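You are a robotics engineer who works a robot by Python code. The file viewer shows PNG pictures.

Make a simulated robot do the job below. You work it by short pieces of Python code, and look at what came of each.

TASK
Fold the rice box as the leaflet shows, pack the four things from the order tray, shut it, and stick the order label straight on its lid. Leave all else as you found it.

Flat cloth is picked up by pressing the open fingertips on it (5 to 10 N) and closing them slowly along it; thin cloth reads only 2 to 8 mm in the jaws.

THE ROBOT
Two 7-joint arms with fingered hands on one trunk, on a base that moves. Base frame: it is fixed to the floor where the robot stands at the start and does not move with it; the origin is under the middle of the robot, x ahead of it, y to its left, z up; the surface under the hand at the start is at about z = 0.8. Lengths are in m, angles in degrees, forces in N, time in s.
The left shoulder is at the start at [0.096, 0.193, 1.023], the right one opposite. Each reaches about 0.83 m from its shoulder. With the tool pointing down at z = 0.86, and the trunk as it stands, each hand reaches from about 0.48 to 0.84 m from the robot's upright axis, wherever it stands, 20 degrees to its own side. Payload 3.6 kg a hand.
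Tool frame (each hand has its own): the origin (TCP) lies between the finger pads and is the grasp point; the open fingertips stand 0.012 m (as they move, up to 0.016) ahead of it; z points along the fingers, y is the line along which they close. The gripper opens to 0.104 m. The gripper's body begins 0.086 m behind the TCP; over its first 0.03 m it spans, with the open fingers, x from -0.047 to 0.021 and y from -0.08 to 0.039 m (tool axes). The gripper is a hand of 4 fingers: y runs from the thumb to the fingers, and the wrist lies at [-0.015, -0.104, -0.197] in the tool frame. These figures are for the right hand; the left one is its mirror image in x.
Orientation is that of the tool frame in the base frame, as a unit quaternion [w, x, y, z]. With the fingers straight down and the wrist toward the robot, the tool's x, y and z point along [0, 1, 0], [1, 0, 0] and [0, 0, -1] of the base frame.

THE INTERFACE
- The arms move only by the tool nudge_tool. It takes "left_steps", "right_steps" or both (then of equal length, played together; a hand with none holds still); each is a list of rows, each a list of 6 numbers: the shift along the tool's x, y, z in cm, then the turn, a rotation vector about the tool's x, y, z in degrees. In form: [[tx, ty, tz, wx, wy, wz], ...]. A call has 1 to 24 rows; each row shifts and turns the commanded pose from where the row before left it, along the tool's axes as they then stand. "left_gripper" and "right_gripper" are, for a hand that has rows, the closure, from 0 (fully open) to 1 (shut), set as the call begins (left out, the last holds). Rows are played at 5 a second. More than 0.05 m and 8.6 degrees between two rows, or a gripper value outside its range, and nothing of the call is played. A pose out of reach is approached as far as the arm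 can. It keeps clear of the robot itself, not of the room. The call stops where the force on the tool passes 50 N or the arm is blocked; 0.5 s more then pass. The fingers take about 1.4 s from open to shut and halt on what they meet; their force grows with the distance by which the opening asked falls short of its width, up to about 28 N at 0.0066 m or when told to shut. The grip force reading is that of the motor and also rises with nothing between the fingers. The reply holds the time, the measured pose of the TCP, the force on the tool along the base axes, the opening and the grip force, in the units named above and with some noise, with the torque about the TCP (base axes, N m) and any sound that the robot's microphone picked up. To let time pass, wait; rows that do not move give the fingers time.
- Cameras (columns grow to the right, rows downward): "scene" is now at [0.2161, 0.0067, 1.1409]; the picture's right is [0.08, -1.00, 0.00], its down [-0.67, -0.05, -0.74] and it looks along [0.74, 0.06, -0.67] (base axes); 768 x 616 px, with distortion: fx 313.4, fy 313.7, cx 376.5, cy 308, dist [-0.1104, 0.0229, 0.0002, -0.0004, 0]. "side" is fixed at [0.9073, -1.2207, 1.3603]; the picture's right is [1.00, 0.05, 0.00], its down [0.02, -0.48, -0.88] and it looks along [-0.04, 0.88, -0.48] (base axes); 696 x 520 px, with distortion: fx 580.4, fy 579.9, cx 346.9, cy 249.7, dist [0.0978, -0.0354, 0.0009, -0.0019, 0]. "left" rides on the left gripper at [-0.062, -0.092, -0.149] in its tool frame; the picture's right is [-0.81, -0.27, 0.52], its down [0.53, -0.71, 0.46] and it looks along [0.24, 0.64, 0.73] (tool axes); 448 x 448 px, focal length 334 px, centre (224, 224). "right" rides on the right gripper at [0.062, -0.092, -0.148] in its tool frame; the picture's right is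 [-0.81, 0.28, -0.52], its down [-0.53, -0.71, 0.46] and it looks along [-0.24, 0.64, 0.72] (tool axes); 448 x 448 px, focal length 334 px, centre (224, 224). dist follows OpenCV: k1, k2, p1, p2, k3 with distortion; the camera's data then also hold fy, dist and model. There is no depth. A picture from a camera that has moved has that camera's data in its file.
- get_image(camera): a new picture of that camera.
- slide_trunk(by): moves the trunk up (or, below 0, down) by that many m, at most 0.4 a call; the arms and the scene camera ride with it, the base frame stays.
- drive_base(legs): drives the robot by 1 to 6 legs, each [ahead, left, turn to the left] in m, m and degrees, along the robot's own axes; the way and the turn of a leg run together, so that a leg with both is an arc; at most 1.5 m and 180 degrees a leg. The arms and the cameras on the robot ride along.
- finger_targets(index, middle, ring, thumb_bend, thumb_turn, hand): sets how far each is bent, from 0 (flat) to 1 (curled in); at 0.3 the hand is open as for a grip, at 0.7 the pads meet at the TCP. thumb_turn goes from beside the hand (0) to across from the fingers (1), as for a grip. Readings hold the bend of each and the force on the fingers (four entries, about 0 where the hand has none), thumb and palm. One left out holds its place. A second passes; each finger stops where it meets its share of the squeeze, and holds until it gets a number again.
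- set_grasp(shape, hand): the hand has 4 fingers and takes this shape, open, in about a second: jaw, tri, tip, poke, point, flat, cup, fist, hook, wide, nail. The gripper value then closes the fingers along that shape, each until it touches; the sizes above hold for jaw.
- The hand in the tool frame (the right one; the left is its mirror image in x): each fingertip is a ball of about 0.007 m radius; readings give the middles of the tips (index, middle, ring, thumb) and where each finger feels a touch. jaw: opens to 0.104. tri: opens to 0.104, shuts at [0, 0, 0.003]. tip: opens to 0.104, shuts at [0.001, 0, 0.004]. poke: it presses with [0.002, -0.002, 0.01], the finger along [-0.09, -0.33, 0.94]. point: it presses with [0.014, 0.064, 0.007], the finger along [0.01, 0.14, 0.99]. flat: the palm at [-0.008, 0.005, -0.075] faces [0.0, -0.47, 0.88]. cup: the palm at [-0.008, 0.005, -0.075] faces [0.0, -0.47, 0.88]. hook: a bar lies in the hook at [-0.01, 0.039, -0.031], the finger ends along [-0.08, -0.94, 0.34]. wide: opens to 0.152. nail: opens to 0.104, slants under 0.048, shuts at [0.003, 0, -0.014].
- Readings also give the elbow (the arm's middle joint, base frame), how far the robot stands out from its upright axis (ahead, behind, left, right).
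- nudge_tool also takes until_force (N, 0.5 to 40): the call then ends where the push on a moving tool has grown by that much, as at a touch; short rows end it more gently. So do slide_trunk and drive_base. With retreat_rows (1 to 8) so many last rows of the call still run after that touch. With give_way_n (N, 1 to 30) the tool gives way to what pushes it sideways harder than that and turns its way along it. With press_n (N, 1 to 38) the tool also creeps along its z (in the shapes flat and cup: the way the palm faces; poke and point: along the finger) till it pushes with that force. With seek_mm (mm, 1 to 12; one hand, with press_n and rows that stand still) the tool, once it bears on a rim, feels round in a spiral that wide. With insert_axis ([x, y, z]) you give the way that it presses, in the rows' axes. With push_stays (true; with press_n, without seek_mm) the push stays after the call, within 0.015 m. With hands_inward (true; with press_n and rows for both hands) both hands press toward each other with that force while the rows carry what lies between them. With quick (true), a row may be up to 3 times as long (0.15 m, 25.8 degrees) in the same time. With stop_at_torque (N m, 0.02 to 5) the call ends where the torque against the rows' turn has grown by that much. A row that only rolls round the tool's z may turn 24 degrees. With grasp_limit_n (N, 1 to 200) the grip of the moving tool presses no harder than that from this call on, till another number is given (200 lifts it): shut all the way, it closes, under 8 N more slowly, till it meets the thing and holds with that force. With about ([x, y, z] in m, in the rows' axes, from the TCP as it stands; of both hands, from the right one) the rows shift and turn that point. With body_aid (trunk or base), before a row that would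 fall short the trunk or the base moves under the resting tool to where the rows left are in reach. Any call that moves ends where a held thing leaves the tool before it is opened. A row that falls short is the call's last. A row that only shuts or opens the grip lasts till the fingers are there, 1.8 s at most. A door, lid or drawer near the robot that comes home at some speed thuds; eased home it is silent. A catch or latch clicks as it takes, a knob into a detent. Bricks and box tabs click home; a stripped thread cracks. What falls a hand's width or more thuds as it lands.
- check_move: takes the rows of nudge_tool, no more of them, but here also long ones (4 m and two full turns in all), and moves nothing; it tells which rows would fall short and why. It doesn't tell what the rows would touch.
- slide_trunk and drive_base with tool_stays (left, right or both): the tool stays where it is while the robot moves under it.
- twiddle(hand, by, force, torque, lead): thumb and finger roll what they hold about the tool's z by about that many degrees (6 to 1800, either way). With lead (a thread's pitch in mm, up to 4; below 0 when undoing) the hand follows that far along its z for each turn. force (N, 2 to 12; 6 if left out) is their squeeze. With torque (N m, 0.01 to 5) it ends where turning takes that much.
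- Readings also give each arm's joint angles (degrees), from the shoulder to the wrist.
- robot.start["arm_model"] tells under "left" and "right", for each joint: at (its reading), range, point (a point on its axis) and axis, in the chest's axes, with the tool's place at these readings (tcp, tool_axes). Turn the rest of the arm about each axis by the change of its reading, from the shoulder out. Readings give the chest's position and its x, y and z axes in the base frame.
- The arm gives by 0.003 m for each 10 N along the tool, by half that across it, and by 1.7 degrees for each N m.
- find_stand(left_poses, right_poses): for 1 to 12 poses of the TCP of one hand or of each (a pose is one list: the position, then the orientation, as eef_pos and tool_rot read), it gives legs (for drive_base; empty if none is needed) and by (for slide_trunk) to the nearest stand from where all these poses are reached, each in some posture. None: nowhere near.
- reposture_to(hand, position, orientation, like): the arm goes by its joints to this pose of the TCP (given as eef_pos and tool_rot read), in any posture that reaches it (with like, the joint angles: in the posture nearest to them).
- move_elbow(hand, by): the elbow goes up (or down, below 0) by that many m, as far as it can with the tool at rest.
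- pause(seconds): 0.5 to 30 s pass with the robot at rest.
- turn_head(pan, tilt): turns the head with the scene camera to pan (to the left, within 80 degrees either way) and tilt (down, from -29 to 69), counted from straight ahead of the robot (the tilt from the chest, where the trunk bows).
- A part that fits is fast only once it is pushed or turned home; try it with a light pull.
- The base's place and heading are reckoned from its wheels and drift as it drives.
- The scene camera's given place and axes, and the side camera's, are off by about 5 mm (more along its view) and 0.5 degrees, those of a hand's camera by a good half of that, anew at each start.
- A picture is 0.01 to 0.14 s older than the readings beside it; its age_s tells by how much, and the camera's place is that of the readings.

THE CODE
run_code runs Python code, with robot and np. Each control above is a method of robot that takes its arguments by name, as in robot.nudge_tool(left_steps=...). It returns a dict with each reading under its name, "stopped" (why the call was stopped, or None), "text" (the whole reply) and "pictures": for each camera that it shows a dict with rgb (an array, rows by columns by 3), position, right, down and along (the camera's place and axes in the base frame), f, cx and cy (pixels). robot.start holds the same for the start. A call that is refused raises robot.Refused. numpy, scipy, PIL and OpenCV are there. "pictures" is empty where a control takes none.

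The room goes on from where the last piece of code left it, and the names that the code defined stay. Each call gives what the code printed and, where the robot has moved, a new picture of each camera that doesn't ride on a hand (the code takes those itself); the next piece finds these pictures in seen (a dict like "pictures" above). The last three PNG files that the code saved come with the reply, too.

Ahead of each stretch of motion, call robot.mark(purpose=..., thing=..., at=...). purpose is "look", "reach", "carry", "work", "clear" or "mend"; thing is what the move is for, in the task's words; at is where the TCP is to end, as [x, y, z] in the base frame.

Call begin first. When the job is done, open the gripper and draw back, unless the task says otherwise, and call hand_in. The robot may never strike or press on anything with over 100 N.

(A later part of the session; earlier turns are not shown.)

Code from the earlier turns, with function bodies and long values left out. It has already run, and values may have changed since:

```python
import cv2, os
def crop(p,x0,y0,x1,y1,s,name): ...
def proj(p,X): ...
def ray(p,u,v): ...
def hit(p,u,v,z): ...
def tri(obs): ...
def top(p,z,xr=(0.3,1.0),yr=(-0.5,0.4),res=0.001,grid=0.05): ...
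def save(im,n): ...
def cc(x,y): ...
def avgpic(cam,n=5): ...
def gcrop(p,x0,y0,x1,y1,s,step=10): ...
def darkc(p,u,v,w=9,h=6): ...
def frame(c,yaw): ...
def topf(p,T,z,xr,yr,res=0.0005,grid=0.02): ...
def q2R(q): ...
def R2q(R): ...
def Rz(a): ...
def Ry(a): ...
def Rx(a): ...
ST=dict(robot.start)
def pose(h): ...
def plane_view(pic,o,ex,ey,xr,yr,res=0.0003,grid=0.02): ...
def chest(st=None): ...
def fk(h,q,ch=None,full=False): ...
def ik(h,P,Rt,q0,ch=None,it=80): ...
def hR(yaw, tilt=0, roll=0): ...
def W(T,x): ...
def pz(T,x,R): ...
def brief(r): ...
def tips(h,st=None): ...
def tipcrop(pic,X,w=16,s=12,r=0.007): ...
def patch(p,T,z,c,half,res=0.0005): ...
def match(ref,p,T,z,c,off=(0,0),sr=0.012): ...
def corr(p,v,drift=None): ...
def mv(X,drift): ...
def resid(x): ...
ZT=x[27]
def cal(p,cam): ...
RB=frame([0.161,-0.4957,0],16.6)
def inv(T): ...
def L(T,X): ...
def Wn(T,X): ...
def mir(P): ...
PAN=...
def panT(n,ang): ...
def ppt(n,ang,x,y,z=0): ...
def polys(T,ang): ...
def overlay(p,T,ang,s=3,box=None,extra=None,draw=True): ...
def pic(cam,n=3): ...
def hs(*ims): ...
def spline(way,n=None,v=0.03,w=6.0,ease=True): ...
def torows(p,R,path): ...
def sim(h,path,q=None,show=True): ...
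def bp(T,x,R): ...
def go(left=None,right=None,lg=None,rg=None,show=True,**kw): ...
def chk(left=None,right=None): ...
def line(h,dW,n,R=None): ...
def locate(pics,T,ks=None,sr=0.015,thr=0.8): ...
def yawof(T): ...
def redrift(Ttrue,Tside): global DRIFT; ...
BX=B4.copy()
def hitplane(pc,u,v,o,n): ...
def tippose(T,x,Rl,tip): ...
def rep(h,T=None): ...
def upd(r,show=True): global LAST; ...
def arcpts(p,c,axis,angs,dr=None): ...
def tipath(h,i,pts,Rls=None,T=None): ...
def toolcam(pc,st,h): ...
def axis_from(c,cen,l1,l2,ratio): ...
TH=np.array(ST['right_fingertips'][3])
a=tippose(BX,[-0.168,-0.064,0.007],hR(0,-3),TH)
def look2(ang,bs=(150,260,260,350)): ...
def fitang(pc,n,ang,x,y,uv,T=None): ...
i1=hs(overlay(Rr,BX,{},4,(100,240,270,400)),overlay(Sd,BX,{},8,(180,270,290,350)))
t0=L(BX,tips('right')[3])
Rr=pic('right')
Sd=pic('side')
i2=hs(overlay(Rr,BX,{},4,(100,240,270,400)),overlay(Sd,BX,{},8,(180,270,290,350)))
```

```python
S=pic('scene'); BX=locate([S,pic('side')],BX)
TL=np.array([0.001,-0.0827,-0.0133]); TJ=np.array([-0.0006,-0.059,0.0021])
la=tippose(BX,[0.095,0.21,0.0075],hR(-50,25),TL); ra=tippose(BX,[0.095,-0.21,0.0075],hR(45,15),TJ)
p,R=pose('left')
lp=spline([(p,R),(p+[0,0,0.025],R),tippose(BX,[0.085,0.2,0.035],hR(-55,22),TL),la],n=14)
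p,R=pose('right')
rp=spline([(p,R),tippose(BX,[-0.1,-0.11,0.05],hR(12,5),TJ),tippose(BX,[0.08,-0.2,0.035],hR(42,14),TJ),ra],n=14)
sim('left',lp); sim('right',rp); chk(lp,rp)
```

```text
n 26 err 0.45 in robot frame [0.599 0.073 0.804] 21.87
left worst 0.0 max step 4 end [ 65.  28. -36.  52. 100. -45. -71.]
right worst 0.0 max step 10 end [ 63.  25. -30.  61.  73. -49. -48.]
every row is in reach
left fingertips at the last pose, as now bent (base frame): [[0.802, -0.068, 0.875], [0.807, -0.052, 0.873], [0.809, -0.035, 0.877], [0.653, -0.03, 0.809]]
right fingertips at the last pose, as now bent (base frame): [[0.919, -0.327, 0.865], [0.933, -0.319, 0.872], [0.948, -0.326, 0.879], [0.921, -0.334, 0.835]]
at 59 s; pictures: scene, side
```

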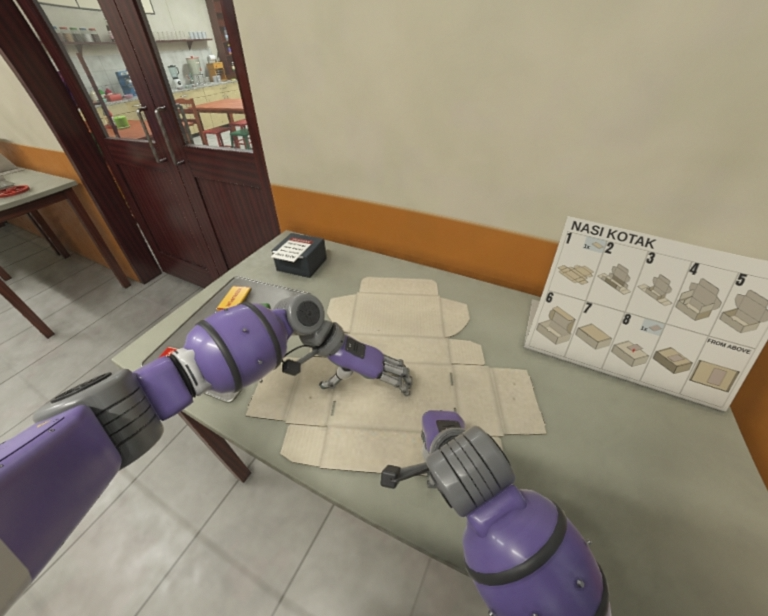

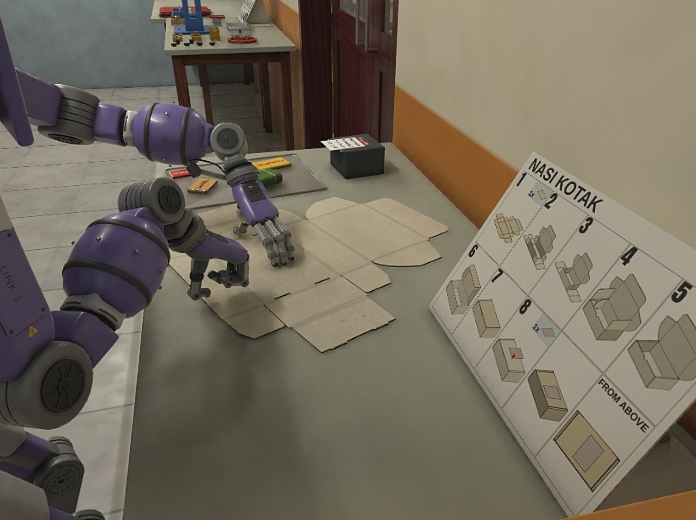

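```python
la2=tippose(BX,[0.095,0.21,0.02],hR(-50,25),TL); ra2=tippose(BX,[0.095,-0.21,0.014],hR(45,15),TJ)
p,R=pose('left')
lp=spline([(p,R),(p+[0,0,0.03],R),tippose(BX,[0.085,0.2,0.04],hR(-55,22),TL),la2],n=14)
p,R=pose('right')
rp=spline([(p,R),(p+[0,0,0.02],R),tippose(BX,[-0.08,-0.12,0.055],hR(15,5),TJ),tippose(BX,[0.08,-0.2,0.035],hR(42,14),TJ),ra2],n=14)
robot.mark(purpose='reach',thing='rice box blank',at=ra[0].tolist())
r=go(left=lp,right=rp,rg=0.0,show=False); rep('left'); rep('right')
TL=np.array(ST['left_fingertips'][3]); TJ=np.array(ST['right_fingertips'][3])
la=tippose(BX,[0.095,0.21,0.005],hR(-50,25),TL); ra=tippose(BX,[0.095,-0.21,0.005],hR(45,15),TJ)
r=go(left=spline([pose('left'),la],n=3)+[la]*4,right=spline([pose('right'),ra],n=3)+[ra]*4,press_n=2.5,push_stays=True); rep('left'); rep('right')
save(hs(overlay(pic('left'),BX,{},2,(0,0,448,448)),overlay(pic('right'),BX,{},2,(0,0,448,448))),'a.png')
```

```text
left tips(box mm) [[185.3, 90.3, 82.3], [199.2, 100.0, 80.5], [210.8, 111.7, 84.6], [93.2, 211.7, 16.9]] F(box) [-0.1  0.6  0. ] ff [0.1, 0.0, 0.0, 0.1, 0.0, 0.0]
   tool tips [[-0.0058, 0.0823, -0.015], [0.011, 0.0828, -0.0127], [0.0274, 0.0829, -0.0169], [0.0, -0.0834, -0.0161]] touch None
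right tips(box mm) [[177.0, -129.8, 43.6], [131.8, -187.3, 75.0], [139.7, -202.2, 80.3], [97.1, -210.2, 13.0]] F(box) [-0.3  0.2  0.9] ff [0.1, 0.0, 0.0, 0.0, 0.1, 0.0]
   tool tips [[-0.0004, 0.0583, 0.0019], [-0.0087, -0.0037, -0.0474], [-0.0248, -0.007, -0.0539], [-0.0007, -0.0591, 0.002]] touch None
t=63.7 stopped: None | left joints allow a turn about the tool's z of: [20.0, -20.0] right joints allow a turn about the tool's z of: [150.0, -30.0]
  left [ 0.741 -0.047  0.828] F [0.4, -0.7, 2.3] open 0.1519 ff [0.1, 0.0, 0.0, 0.1, 3.2, 0.0] q [67, 28, -42, 50, 106, -42, -74]
  right [ 0.925 -0.302  0.824] F [0.1, 0.1, 2.0] open 0.102 ff [0.1, 0.0, 0.1, 0.1, 2.1, 0.1] q [60, 22, -24, 61, 68, -52, -50]
left tips(box mm) [[189.0, 89.9, 72.2], [202.8, 99.6, 70.3], [214.3, 111.4, 74.1], [95.3, 209.1, 2.8]] F(box) [-0.1 -0.8  2.3] ff [0.1, 0.0, 0.0, 0.1, 3.2, 0.0]
   tool tips [[-0.0058, 0.0823, -0.015], [0.011, 0.0828, -0.0127], [0.0274, 0.0829, -0.0169], [-0.0005, -0.0844, -0.0158]] touch [None, None, None, [-0.0001, -0.0868, -0.0098]]
right tips(box mm) [[175.0, -128.6, 32.7], [129.4, -185.6, 64.5], [137.3, -200.4, 70.1], [95.2, -209.1, 2.5]] F(box) [0.1 0.  2. ] ff [0.1, 0.0, 0.1, 0.1, 2.1, 0.1]
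   tool tips [[-0.0004, 0.0583, 0.0019], [-0.0087, -0.0037, -0.0474], [-0.0248, -0.007, -0.0539], [-0.0007, -0.0591, 0.002]] touch [None, None, None, [0.001, -0.0632, 0.0072]]
at 64 s; pictures: scene, side, a.png
```

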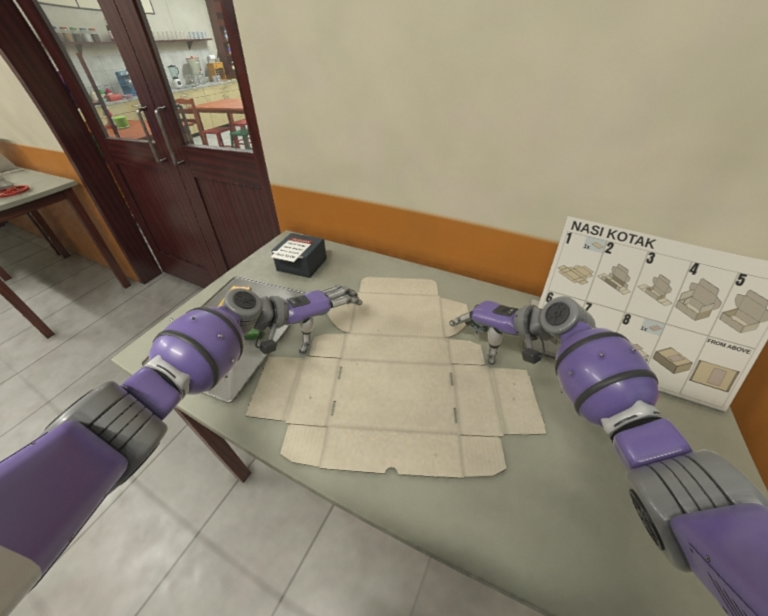

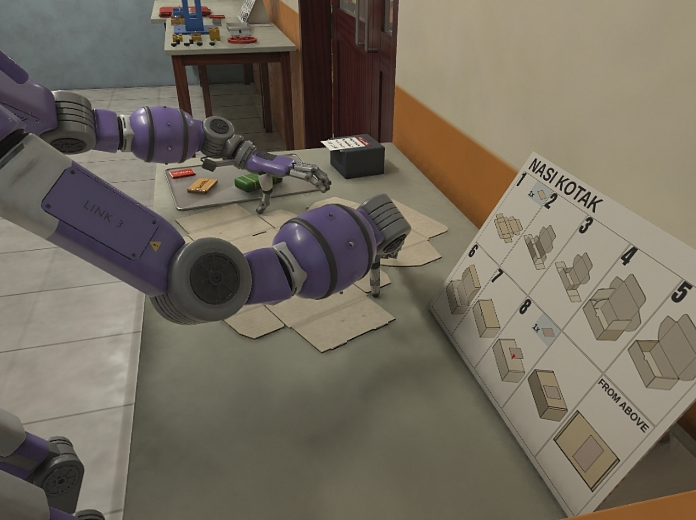

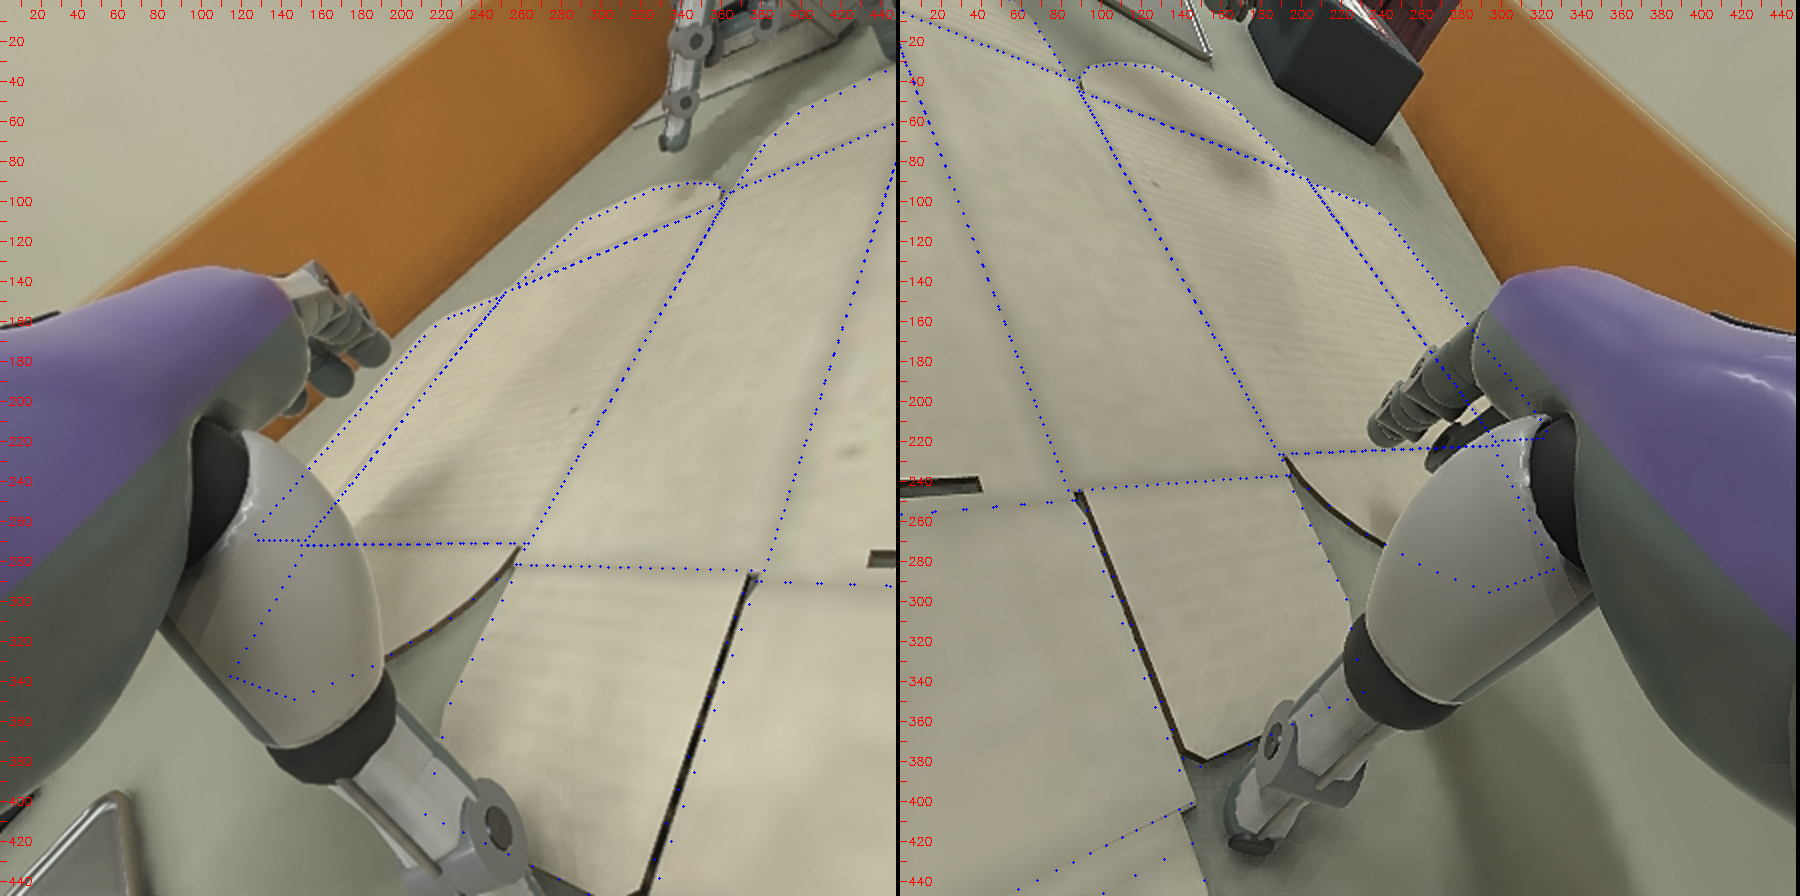

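```python
def rob():
    x,y,h=ST['robot x, y, heading']; return frame([x,y,0],h)
def leg_to(Tn):
    D=inv(rob())@Tn; th=yawof(D); d=Rz(-th/2)@np.array([D[0,3],D[1,3],0])/np.sinc(np.radians(th)/2/np.pi)
    return [float(d[0]),float(d[1]),float(th)]
Bt=RB@frame([0.418,-0.006,ZT],0)
lg=leg_to(Bt@inv(BX)@rob()); print(lg)
Brel=inv(rob())@BX
robot.mark(purpose='carry',thing='rice box blank',at=W(Bt,[0.14,-0.17,0.02]).tolist())
r=upd(robot.drive_base(legs=[lg])); print(ST['robot x, y, heading'])
Tg=rob()@Brel@frame([0.009,0.007,0],0)
S=pic('scene'); save(overlay(S,Tg,{},3),'a.png')
BX=locate([S,pic('left'),pic('right')],Tg); rep('left'); rep('right')
save(topf(S,RB,0.801,(0.25,0.9),(-0.45,0.7),0.001,0.05),'b.png')
```

```text
[-0.1972483431769215, 0.14780102327001407, -21.86776387510259]
t=66.2 stopped: None | 
  left [ 0.672 -0.205  0.828] F [-1.7, 0.8, 3.3] open 0.1519 ff [0.1, 0.0, 0.0, 0.0, 3.5, 0.1] q [67, 28, -42, 50, 106, -42, -74]
  right [ 0.747 -0.512  0.823] F [-0.5, -0.5, 2.9] open 0.1 ff [0.0, 0.1, 0.0, 0.0, 2.9, 0.0] q [60, 22, -24, 61, 68, -52, -50]
[0.0867, -0.5354, 15.9]
n 26 err 0.87 in robot frame [ 0.431 -0.005  0.804] -0.33
left tips(box mm) [[181.1, 81.8, 72.5], [194.9, 91.5, 70.6], [206.4, 103.3, 74.4], [87.6, 201.0, 3.8]] F(box) [-1.4  1.2  3.3] ff [0.1, 0.0, 0.0, 0.0, 3.5, 0.1]
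   tool tips [[-0.0058, 0.0823, -0.015], [0.011, 0.0828, -0.0127], [0.0274, 0.0829, -0.0169], [-0.001, -0.084, -0.0161]] touch [None, None, None, [-0.0023, -0.0846, -0.0107]]
right tips(box mm) [[167.3, -137.0, 32.5], [121.6, -193.9, 64.4], [129.5, -208.7, 69.9], [84.4, -219.0, 4.4]] F(box) [-0.6 -0.3  2.9] ff [0.0, 0.1, 0.0, 0.0, 2.9, 0.0]
   tool tips [[-0.0004, 0.0583, 0.0019], [-0.0087, -0.0037, -0.0474], [-0.0248, -0.007, -0.0539], [0.0001, -0.0616, -0.0007]] touch [None, None, None, [0.0045, -0.0698, 0.0029]]
at 66 s; pictures: scene, side, a.png, b.png
```

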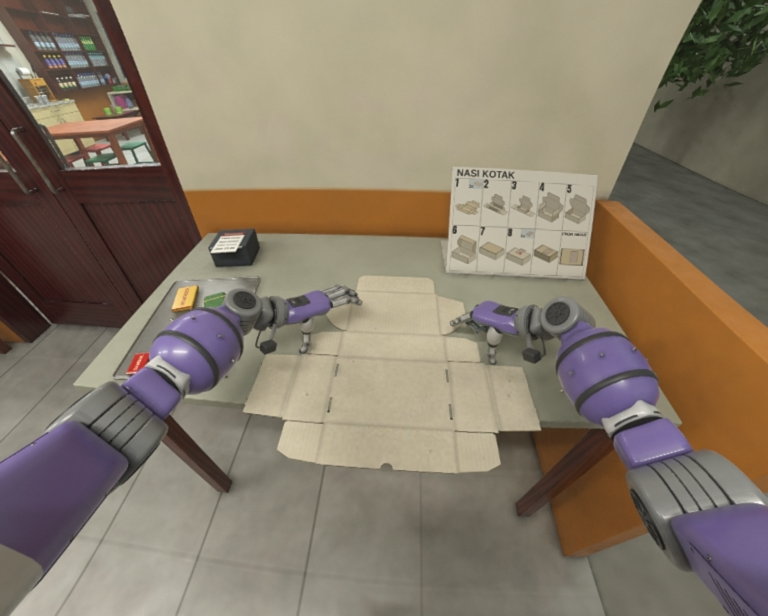

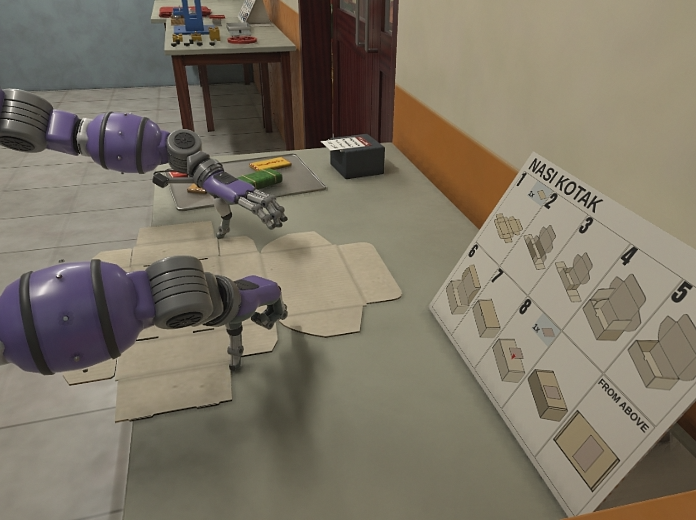

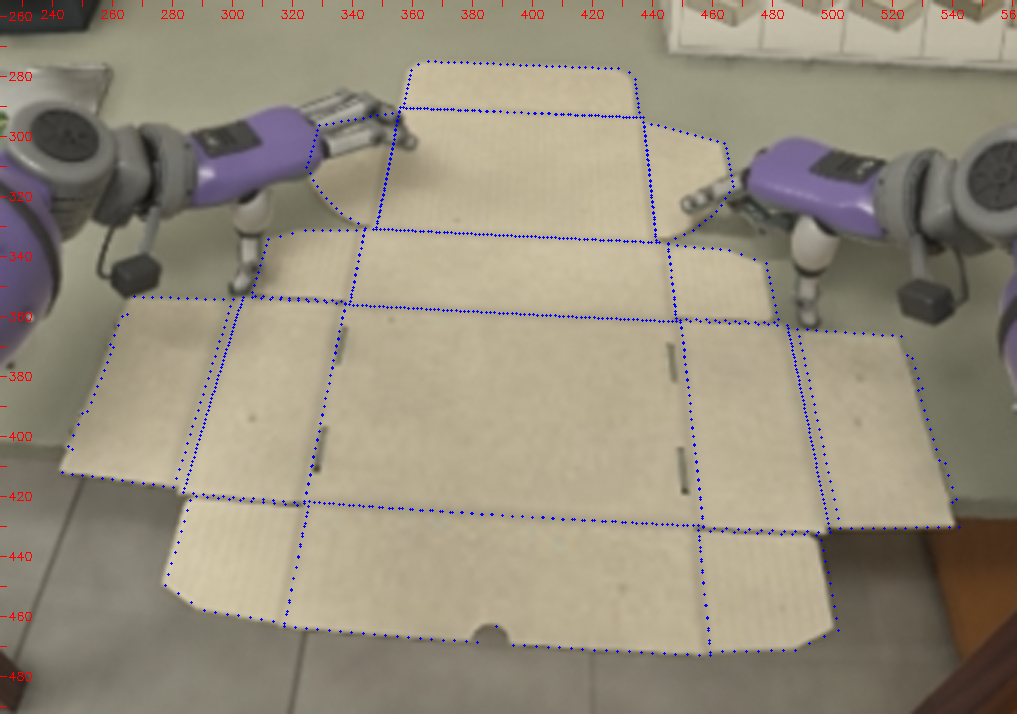

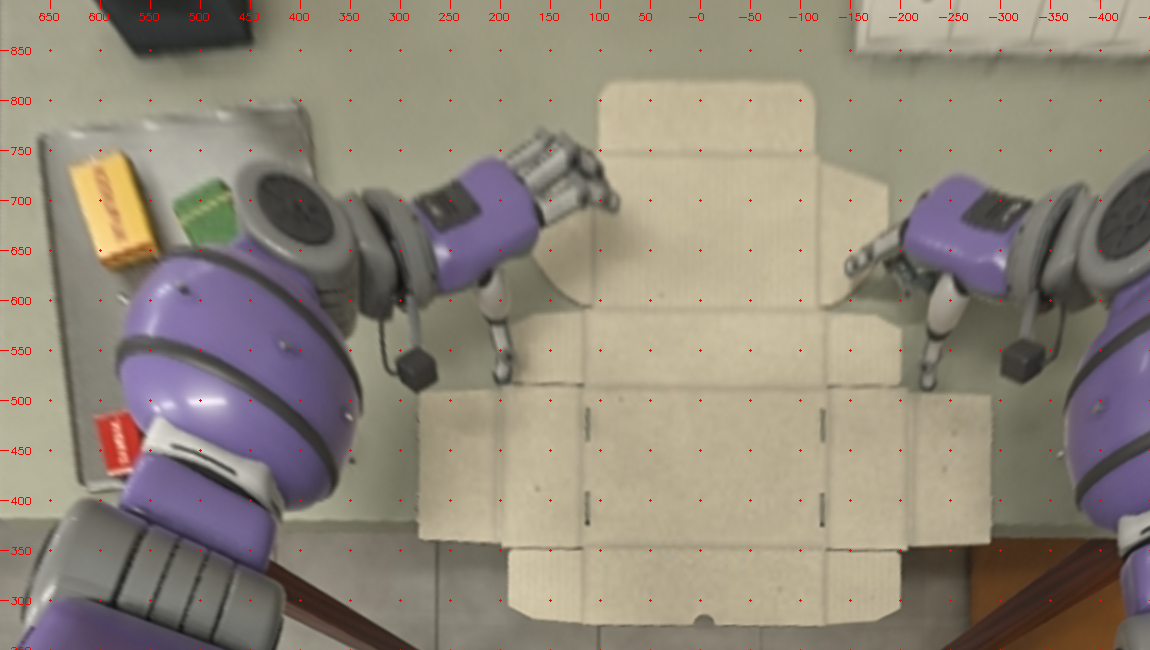

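```python
Ts=locate([pic('side')],BX,sr=0.02); redrift(BX,Ts)
TN=np.array([0.0007,-0.031,-0.0148])
p,R=pose('left')
lp=spline([(p,R),(p+[0,0,0.02],R),bp(BX,[0.03,0.085,0.03],hR(-82,6)),bp(BX,[0.008,0.06,0.0],hR(-90))],n=20)
p,R=pose('right')
rp=spline([(p,R),(p+[0,0,0.02],R),tippose(BX,[-0.08,-0.13,0.05],hR(25,22),TN),tippose(BX,[-0.178,-0.085,0.015],hR(10,30),TN),tippose(BX,[-0.175,-0.08,-0.013],hR(8,34),TN),tippose(BX,[-0.145,-0.08,-0.014],hR(8,34),TN)],n=20)
sim('left',lp); q=sim('right',rp); chk(lp,rp)
def foldpt(c,out,th,r,n):
    # c: point on the crease, out: flat direction of the flap; tip at radius r, n off its underside
    c=np.array(c,float); out=np.array(out,float); up=np.array([0,0,1.]); a=np.radians(th)
    return c+r*(np.cos(a)*out+np.sin(a)*up)+n*(np.sin(a)*out-np.cos(a)*up)
fw=[tippose(BX,foldpt([-0.079,-0.08,-0.0015],[-1,0,0],th,0.065,0.0095),hR(8-8*th/115,34-36*th/115),TN) for th in np.linspace(5,115,12)]
sim('right',fw,q)
```

```text
n 6 err 1.22 in robot frame [0.426 0.002 0.804] -0.48
drift [ 3.521  1.203 -5.608]
left worst 0.0 max step 3 end [ 70.  27. -54.  69.  84. -69. -66.]
right worst 0.0 max step 9 end [ -5.  -1. -17. 116. -27. -19.  20.]
every row is in reach
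left fingertips at the last pose, as now bent (base frame): [[0.585, -0.398, 0.817], [0.601, -0.394, 0.815], [0.618, -0.389, 0.819], [0.543, -0.237, 0.819]]
right fingertips at the last pose, as now bent (base frame): [[0.536, -0.461, 0.827], [0.467, -0.502, 0.832], [0.467, -0.519, 0.837], [0.444, -0.503, 0.761]]
right worst 0.0 max step 8 end [ 36.   2. -24. 111.  -7. -89.  22.]
at 66 s; pictures: scene, side
```

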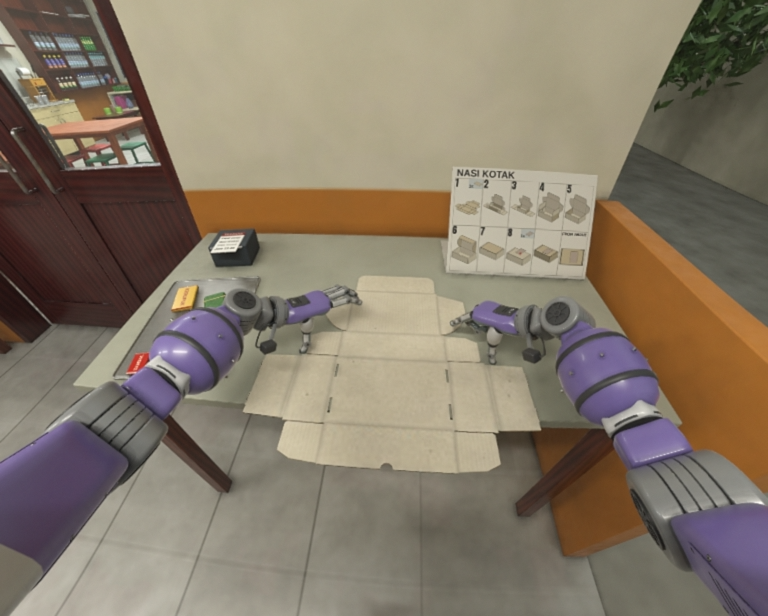

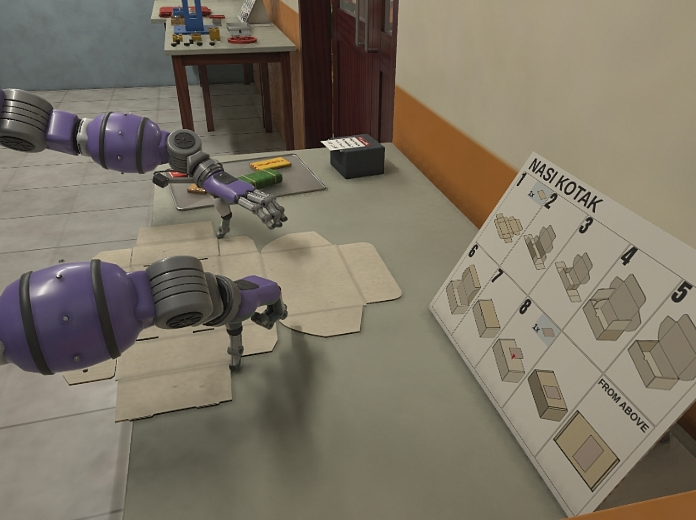

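```python
p,R=pose('right')
rp=spline([(p,R),(p+[0,0,0.02],R),tippose(BX,[-0.08,-0.13,0.05],hR(25,22),TN),tippose(BX,[-0.178,-0.085,0.025],hR(10,31),TN),tippose(BX,[-0.176,-0.08,-0.014],hR(8,34),TN)],n=16)
p,R=pose('left')
lp=spline([(p,R),(p+[0,0,0.02],R),bp(BX,[0.03,0.085,0.03],hR(-82,6)),bp(BX,[0.008,0.06,0.0],hR(-90))],n=16)
robot.mark(purpose='reach',thing='front wall of the rice box',at=rp[-1][0].tolist())
r=go(left=lp,right=rp,rg=0.55,show=False); rep('right')
a=bp(BX,[0.008,0.06,-0.007],hR(-90))
r=go(left=spline([pose('left'),a],n=2)+[a]*3,press_n=15,push_stays=True,show=False); rep('left')
TN=np.array(ST['right_fingertips'][3])
def fwp(th): return tippose(BX,foldpt([-0.079,-0.08,-0.0015],[-1,0,0],th,0.065,0.0095),hR(8-8*th/115,34-36*th/115),TN)
robot.mark(purpose='work',thing='front wall of the rice box',at=fwp(115)[0].tolist())
path=spline([pose('right'),tippose(BX,[-0.147,-0.08,-0.0135],hR(8,34),TN)],n=3,ease=False)+[fwp(t) for t in [3,12,22,33,44,54,60]]
r=go(right=path); rep('right'); rep('left')
S=pic('scene'); Sd=pic('side')
save(hs(overlay(S,BX,{'F':60},3),overlay(Sd,BX,{'F':60},3)),'a.png')
```

```text
right tips(box mm) [[-124.2, -72.8, 21.9], [-169.3, -88.7, 30.6], [-173.4, -105.5, 34.2], [-175.1, -80.2, -12.6]] F(box) [ 0.1 -0.8  0.5] ff [0.0, 0.0, 0.1, 0.0, 0.0, 0.0]
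   tool tips [[0.0009, 0.0303, -0.0141], [-0.0087, -0.0037, -0.0474], [-0.0248, -0.007, -0.0539], [0.0006, -0.0316, -0.0141]] touch None
left tips(box mm) [[3.8, -24.2, 6.9], [21.1, -26.5, 6.2], [37.0, -24.7, 8.9], [9.0, 141.7, 6.0]] F(box) [-1.1  4.5 16.6] ff [0.1, 10.8, 0.1, 0.1, 5.3, 0.0]
   tool tips [[-0.0058, 0.0823, -0.015], [0.0115, 0.0846, -0.0142], [0.0274, 0.0829, -0.0169], [-0.0002, -0.0836, -0.0162]] touch [None, [0.0089, 0.0886, -0.0078], None, [-0.0003, -0.0837, -0.0097]]
t=74.8 stopped: None | right joints allow a turn about the tool's z of: [20.0, -300.0]
  left [ 0.568 -0.32   0.795] F [1.1, 1.1, 15.1] open 0.1519 ff [0.0, 10.5, 0.0, 0.0, 4.5, 0.0] q [72, 28, -62, 68, 90, -64, -67]
  right [ 0.515 -0.478  0.846] F [-1.8, -2.7, -4.5] open 0.0465 ff [0.0, 0.0, 0.0, 0.0, 4.6, 0.0] q [18, 14, -32, 126, -18, -69, 32]
right tips(box mm) [[-58.9, -76.8, 63.4], [-101.4, -89.3, 86.7], [-105.1, -105.7, 92.2], [-119.9, -81.4, 47.1]] F(box) [-2.5 -2.1 -4.5] ff [0.0, 0.0, 0.0, 0.0, 4.6, 0.0]
   tool tips [[0.0007, 0.0317, -0.0133], [-0.0087, -0.0037, -0.0474], [-0.0248, -0.007, -0.0539], [0.0006, -0.0316, -0.0141]] touch [None, None, None, [-0.0003, -0.0243, -0.0163]]
left tips(box mm) [[3.3, -24.4, 7.7], [20.3, -26.3, 5.6], [36.5, -24.9, 9.8], [8.5, 141.5, 6.2]] F(box) [ 1.4  0.7 15.1] ff [0.0, 10.5, 0.0, 0.0, 4.5, 0.0]
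   tool tips [[-0.0058, 0.0823, -0.015], [0.0112, 0.0842, -0.0128], [0.0274, 0.0829, -0.0169], [-0.0002, -0.0836, -0.0162]] touch [None, [0.0085, 0.0881, -0.0075], None, [-0.0002, -0.084, -0.0101]]
at 75 s; pictures: scene, side
```

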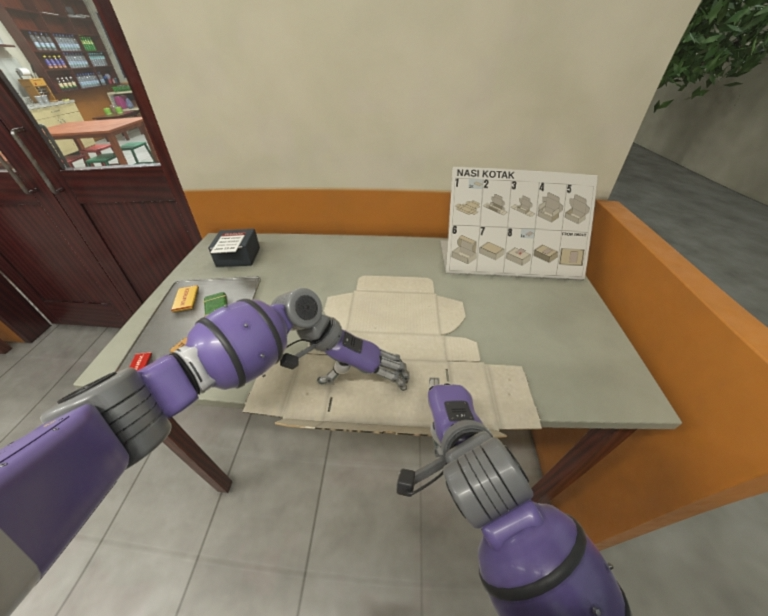

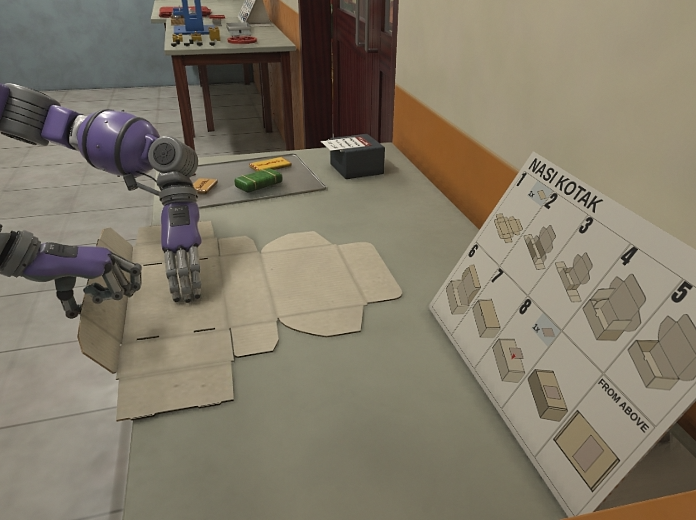

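```python
flatk=[0,1,2,3,4,6,8,9,10,11,15,16,17,18,19,20,21,22,23,24,25]
B5=locate([S,Sd],BX,flatk); print(L(BX,B5[:3,3])*1000,yawof(B5)-yawof(BX))
save(hs(overlay(S,B5,{'F':60},3),overlay(Sd,B5,{'F':60},3)),'d.png')
```

```text
n 18 err 0.84 in robot frame [ 0.432 -0.006  0.804] 0.07
[ 0.781 -1.011  0.   ] 0.39847048651071404
at 75 s; pictures: none, as the robot has not moved
```

View /workdir/runs/start0/d.png

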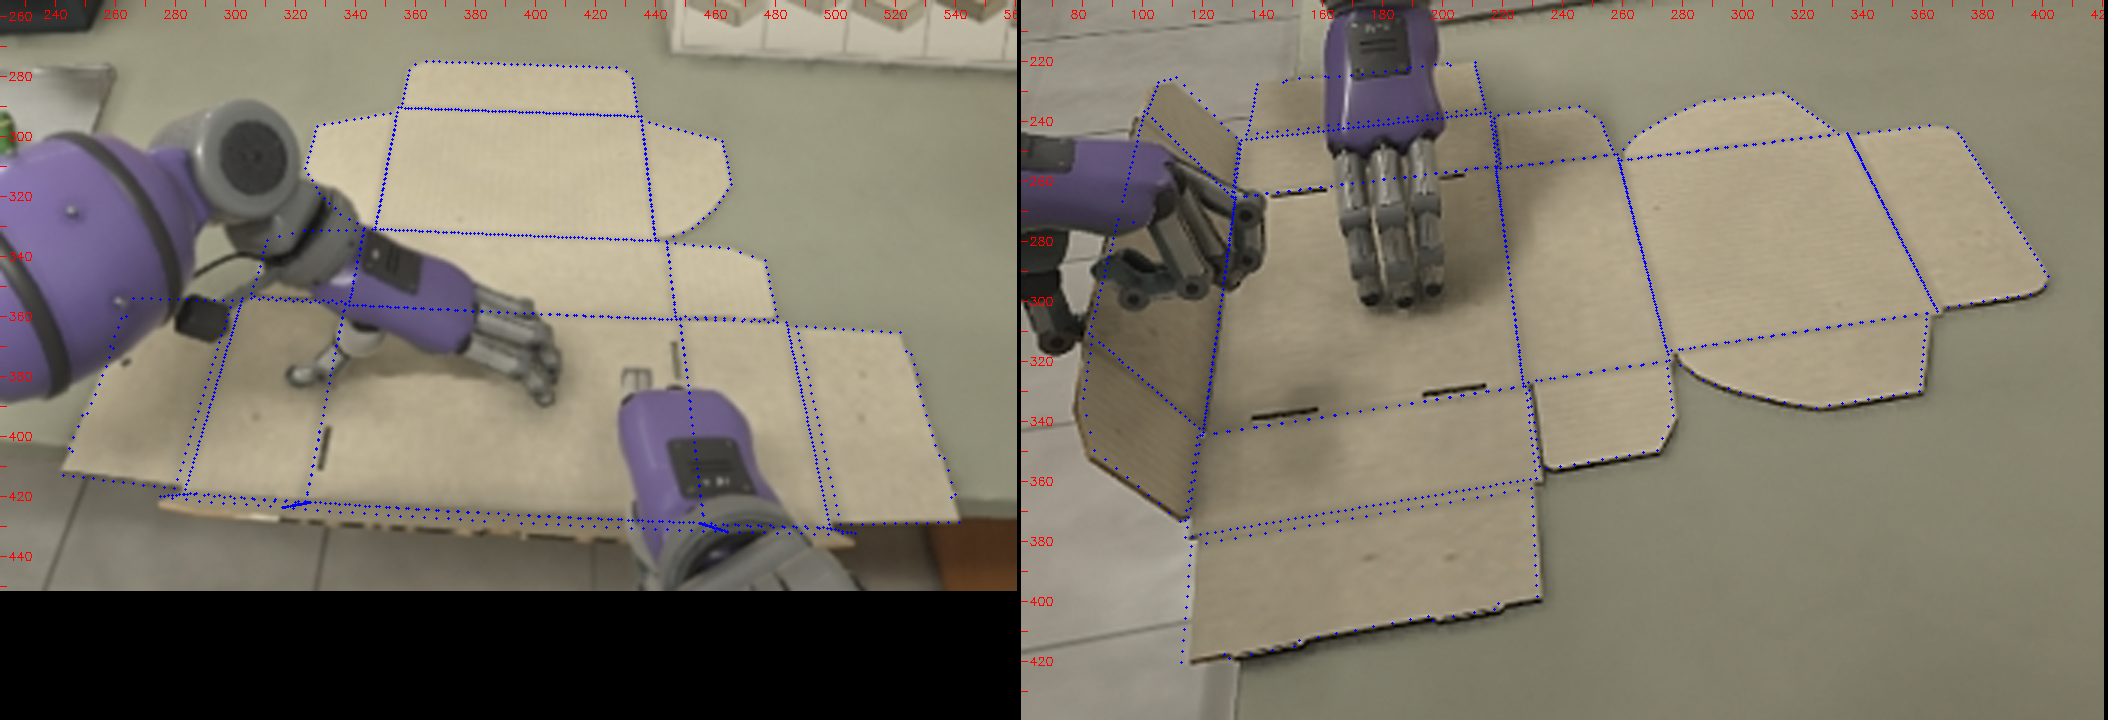

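```python
_save=save
def save(im,n):
    if im.shape[1]>1900: im=cv2.resize(im,None,fx=1900/im.shape[1],fy=1900/im.shape[1],interpolation=cv2.INTER_AREA)
    if im.shape[0]>1500: im=cv2.resize(im,None,fx=1500/im.shape[0],fy=1500/im.shape[0],interpolation=cv2.INTER_AREA)
    _save(im,n)
BX=B5
r=go(left=[pose('left')]*2,press_n=22,push_stays=True,show=False)
r=go(right=[fwp(t) for t in [66,76,87,98,108,115,117]],right_from=fwp(60),show=False); rep('right')
Sd=pic('side'); i1=overlay(Sd,BX,{'F':115},3,(60,180,290,430))
r=go(right=[fwp(t) for t in [112,102,90,80,72]],right_from=fwp(117),show=False); rep('right'); rep('left')
S=pic('scene'); Sd=pic('side')
save(hs(i1,overlay(Sd,BX,{'F':90},3,(60,180,290,430))),'a.png')
```

```text
right tips(box mm) [[3.0, -78.5, 55.7], [-31.1, -87.6, 91.1], [-34.2, -103.7, 97.8], [-60.3, -77.7, 58.5]] F(box) [-4.4  0.7  0.2] ff [0.0, 0.0, 0.1, 0.0, 4.1, 0.0]
   tool tips [[0.0007, 0.0317, -0.0133], [-0.0087, -0.0037, -0.0474], [-0.0248, -0.007, -0.0539], [0.0013, -0.0317, -0.0138]] touch [None, None, None, [-0.0019, -0.0272, -0.0064]]
right tips(box mm) [[-46.9, -77.3, 67.0], [-87.9, -88.7, 93.3], [-91.7, -105.0, 99.0], [-108.3, -79.7, 55.3]] F(box) [-0.5 -0.4  0.2] ff [0.1, 0.0, 0.1, 0.1, 0.1, 0.0]
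   tool tips [[0.0007, 0.0317, -0.0133], [-0.0087, -0.0037, -0.0474], [-0.0248, -0.007, -0.0539], [0.0011, -0.0308, -0.014]] touch None
left tips(box mm) [[5.1, -24.6, 6.6], [21.6, -25.4, 5.2], [38.3, -25.2, 8.8], [10.8, 141.7, 4.2]] F(box) [-0.4  1.7 22.9] ff [0.0, 14.4, 0.0, 0.0, 8.1, 0.0]
   tool tips [[-0.0058, 0.0823, -0.015], [0.0107, 0.0831, -0.0134], [0.0274, 0.0829, -0.0169], [-0.0001, -0.084, -0.0161]] touch [None, [0.0094, 0.0878, -0.0074], None, [-0.0001, -0.0846, -0.0104]]
at 80 s; pictures: scene, side, a.png
```

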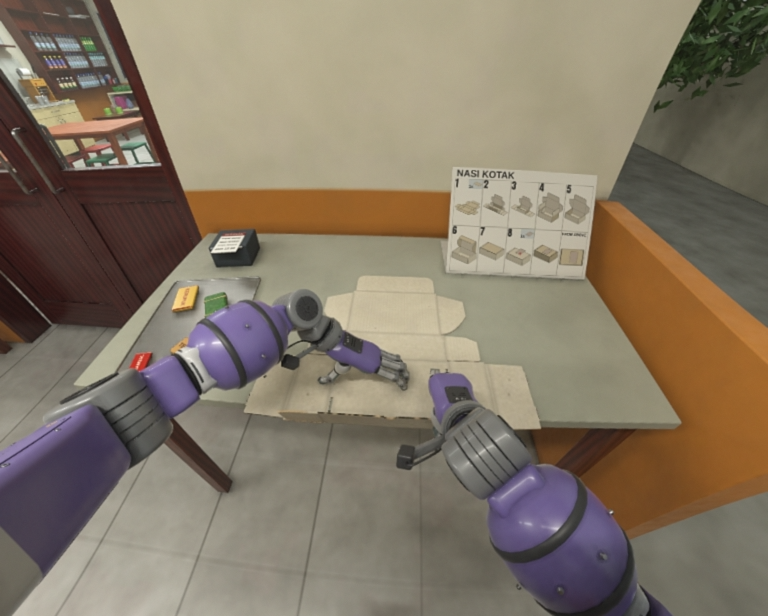

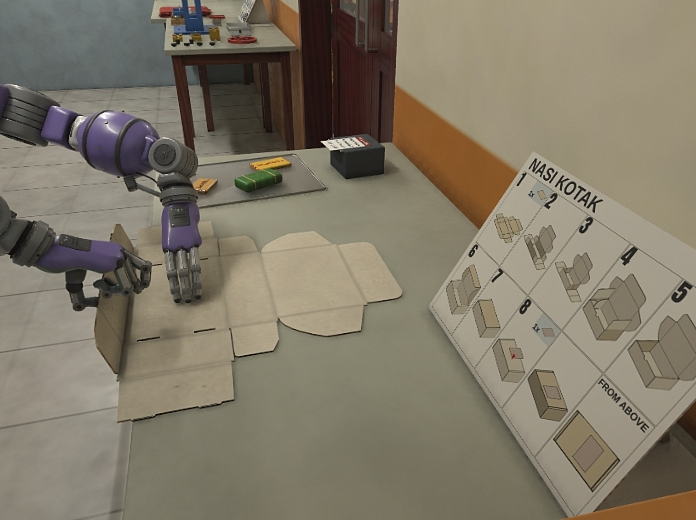

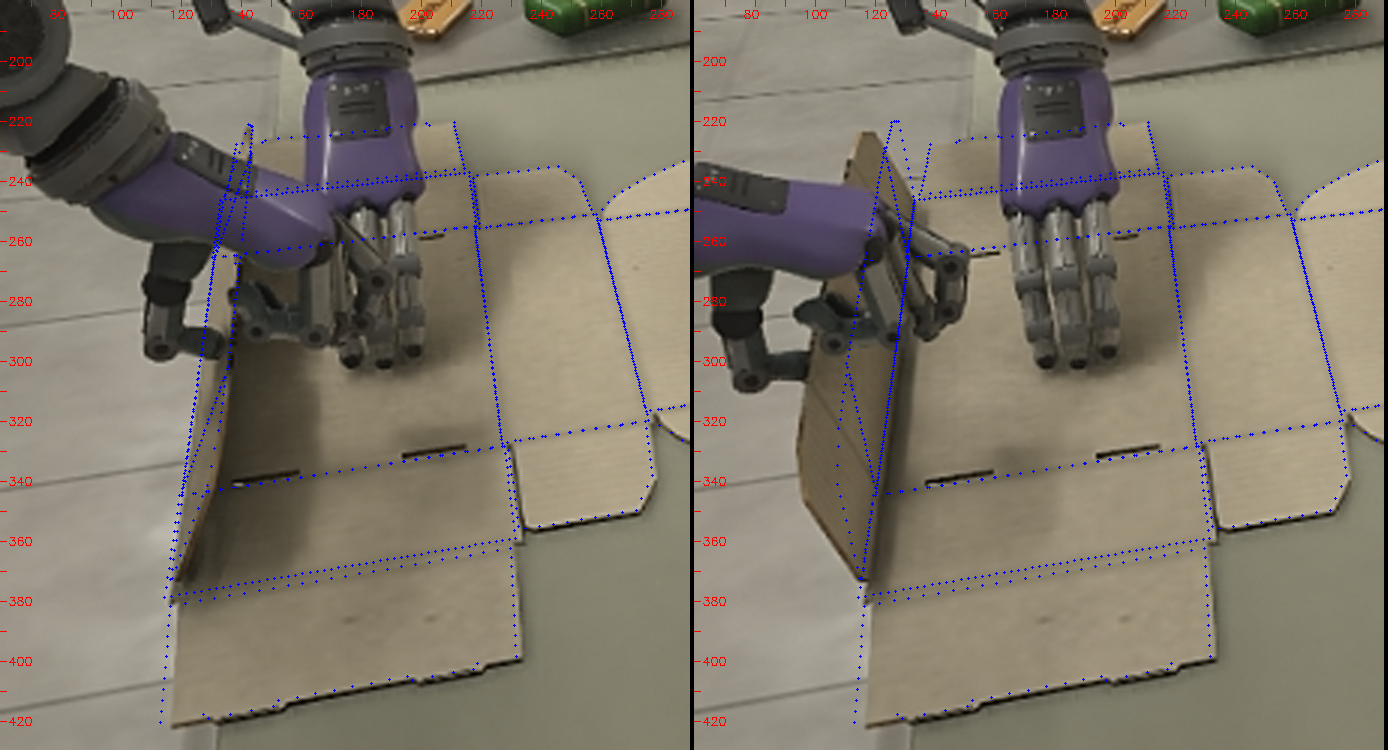

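```python
from scipy.ndimage import map_coordinates
def grad(p):
    if '_g' not in p:
        im=cv2.GaussianBlur(p['rgb'].astype(np.float32),(0,0),0.8)
        p['_g']=(cv2.Sobel(im,cv2.CV_32F,1,0)/8,cv2.Sobel(im,cv2.CV_32F,0,1)/8)
    return p['_g']
def kids(n): return [n]+[k for c in PAN if PAN[c][0]==n for k in kids(c)]
def free_edges(n):
    P=np.array(PAN[n][3],float); hinges=[(PAN[k][1],PAN[k][2]) for k in PAN if PAN[k][0] and (k==n or PAN[k][0]==n)]
    E=[]
    for a,b in zip(P,np.roll(P,-1,0)):
        on=False
        for p,d in hinges:
            nn=np.array([-d[1],d[0]]); on|=abs((a-p)@nn)<0.5 and abs((b-p)@nn)<0.5
        if not on and np.linalg.norm(b-a)>8: E.append((a,b))
    return E
FE={n:free_edges(n) for n in PAN}
def score(pics,T,ang,names):
    A=[];D=[]
    for n in names:
        M=T@panT(n,ang)
        for a,b in FE[n]:
            k=max(2,int(np.linalg.norm(b-a)/4)); pts=np.linspace(a,b,k)
            A.append(Wn(M,np.c_[pts,np.full(k,-1.0)]/1000)); D.append(np.tile(M[:3,:3]@np.r_[(b-a)/np.linalg.norm(b-a),0],(k,1)))
    A=np.vstack(A);D=np.vstack(D); s=0
    for p in pics:
        uv=proj(p,A); t=proj(p,A+D*0.001)-uv; t/=np.linalg.norm(t,axis=1)[:,None]+1e-9
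        gx,gy=grad(p); best=0
        for o in (-0.8,0,0.8):
            c=[uv[:,1]+o*t[:,0],uv[:,0]-o*t[:,1]]
            g=np.sqrt(sum((map_coordinates(gx[...,i],c,order=1)*-t[:,1]+map_coordinates(gy[...,i],c,order=1)*t[:,0])**2 for i in range(3)))
            best=np.maximum(best,np.minimum(g,18))+0.0*g
        s+=best.sum()
    return s/len(A)/len(pics)
def fit(n,pics,lo,hi,names=None,ang=None,T=None,step=1.0):
    ang=ANG if ang is None else ang; T=BX if T is None else T
    aa=np.arange(lo,hi+.01,step); ss=np.array([score(pics,T,{**ang,n:a},names or kids(n)) for a in aa])
    s2=np.convolve(np.pad(ss,1,'edge'),[.3,.4,.3],'valid'); i=s2.argmax(); ang[n]=float(aa[i]); print(n,aa[i],'score %.1f vs median %.1f'%(ss[i],np.median(ss)))
    return aa[i]
ANG={}
flatk=[0,2,3,4,6,8,9,10,11,15,16,17,18,19,20,21,22,23,24,25]
BX=locate([S],BX,flatk); Ts=locate([Sd],BX,flatk)
fit('F',[S],60,100); fit('F',[Sd],60,100,T=Ts)
save(hs(overlay(S,BX,ANG,3),overlay(Sd,Ts,ANG,3)),'a.png')
```

```text
n 9 err 0.4 in robot frame [ 0.432 -0.006  0.804] 0.03
n 8 err 1.06 in robot frame [ 0.432 -0.008  0.804] 0.46
F 74.0 score 11.4 vs median 5.2
F 76.0 score 13.2 vs median 8.1
at 80 s; pictures: a.png
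```

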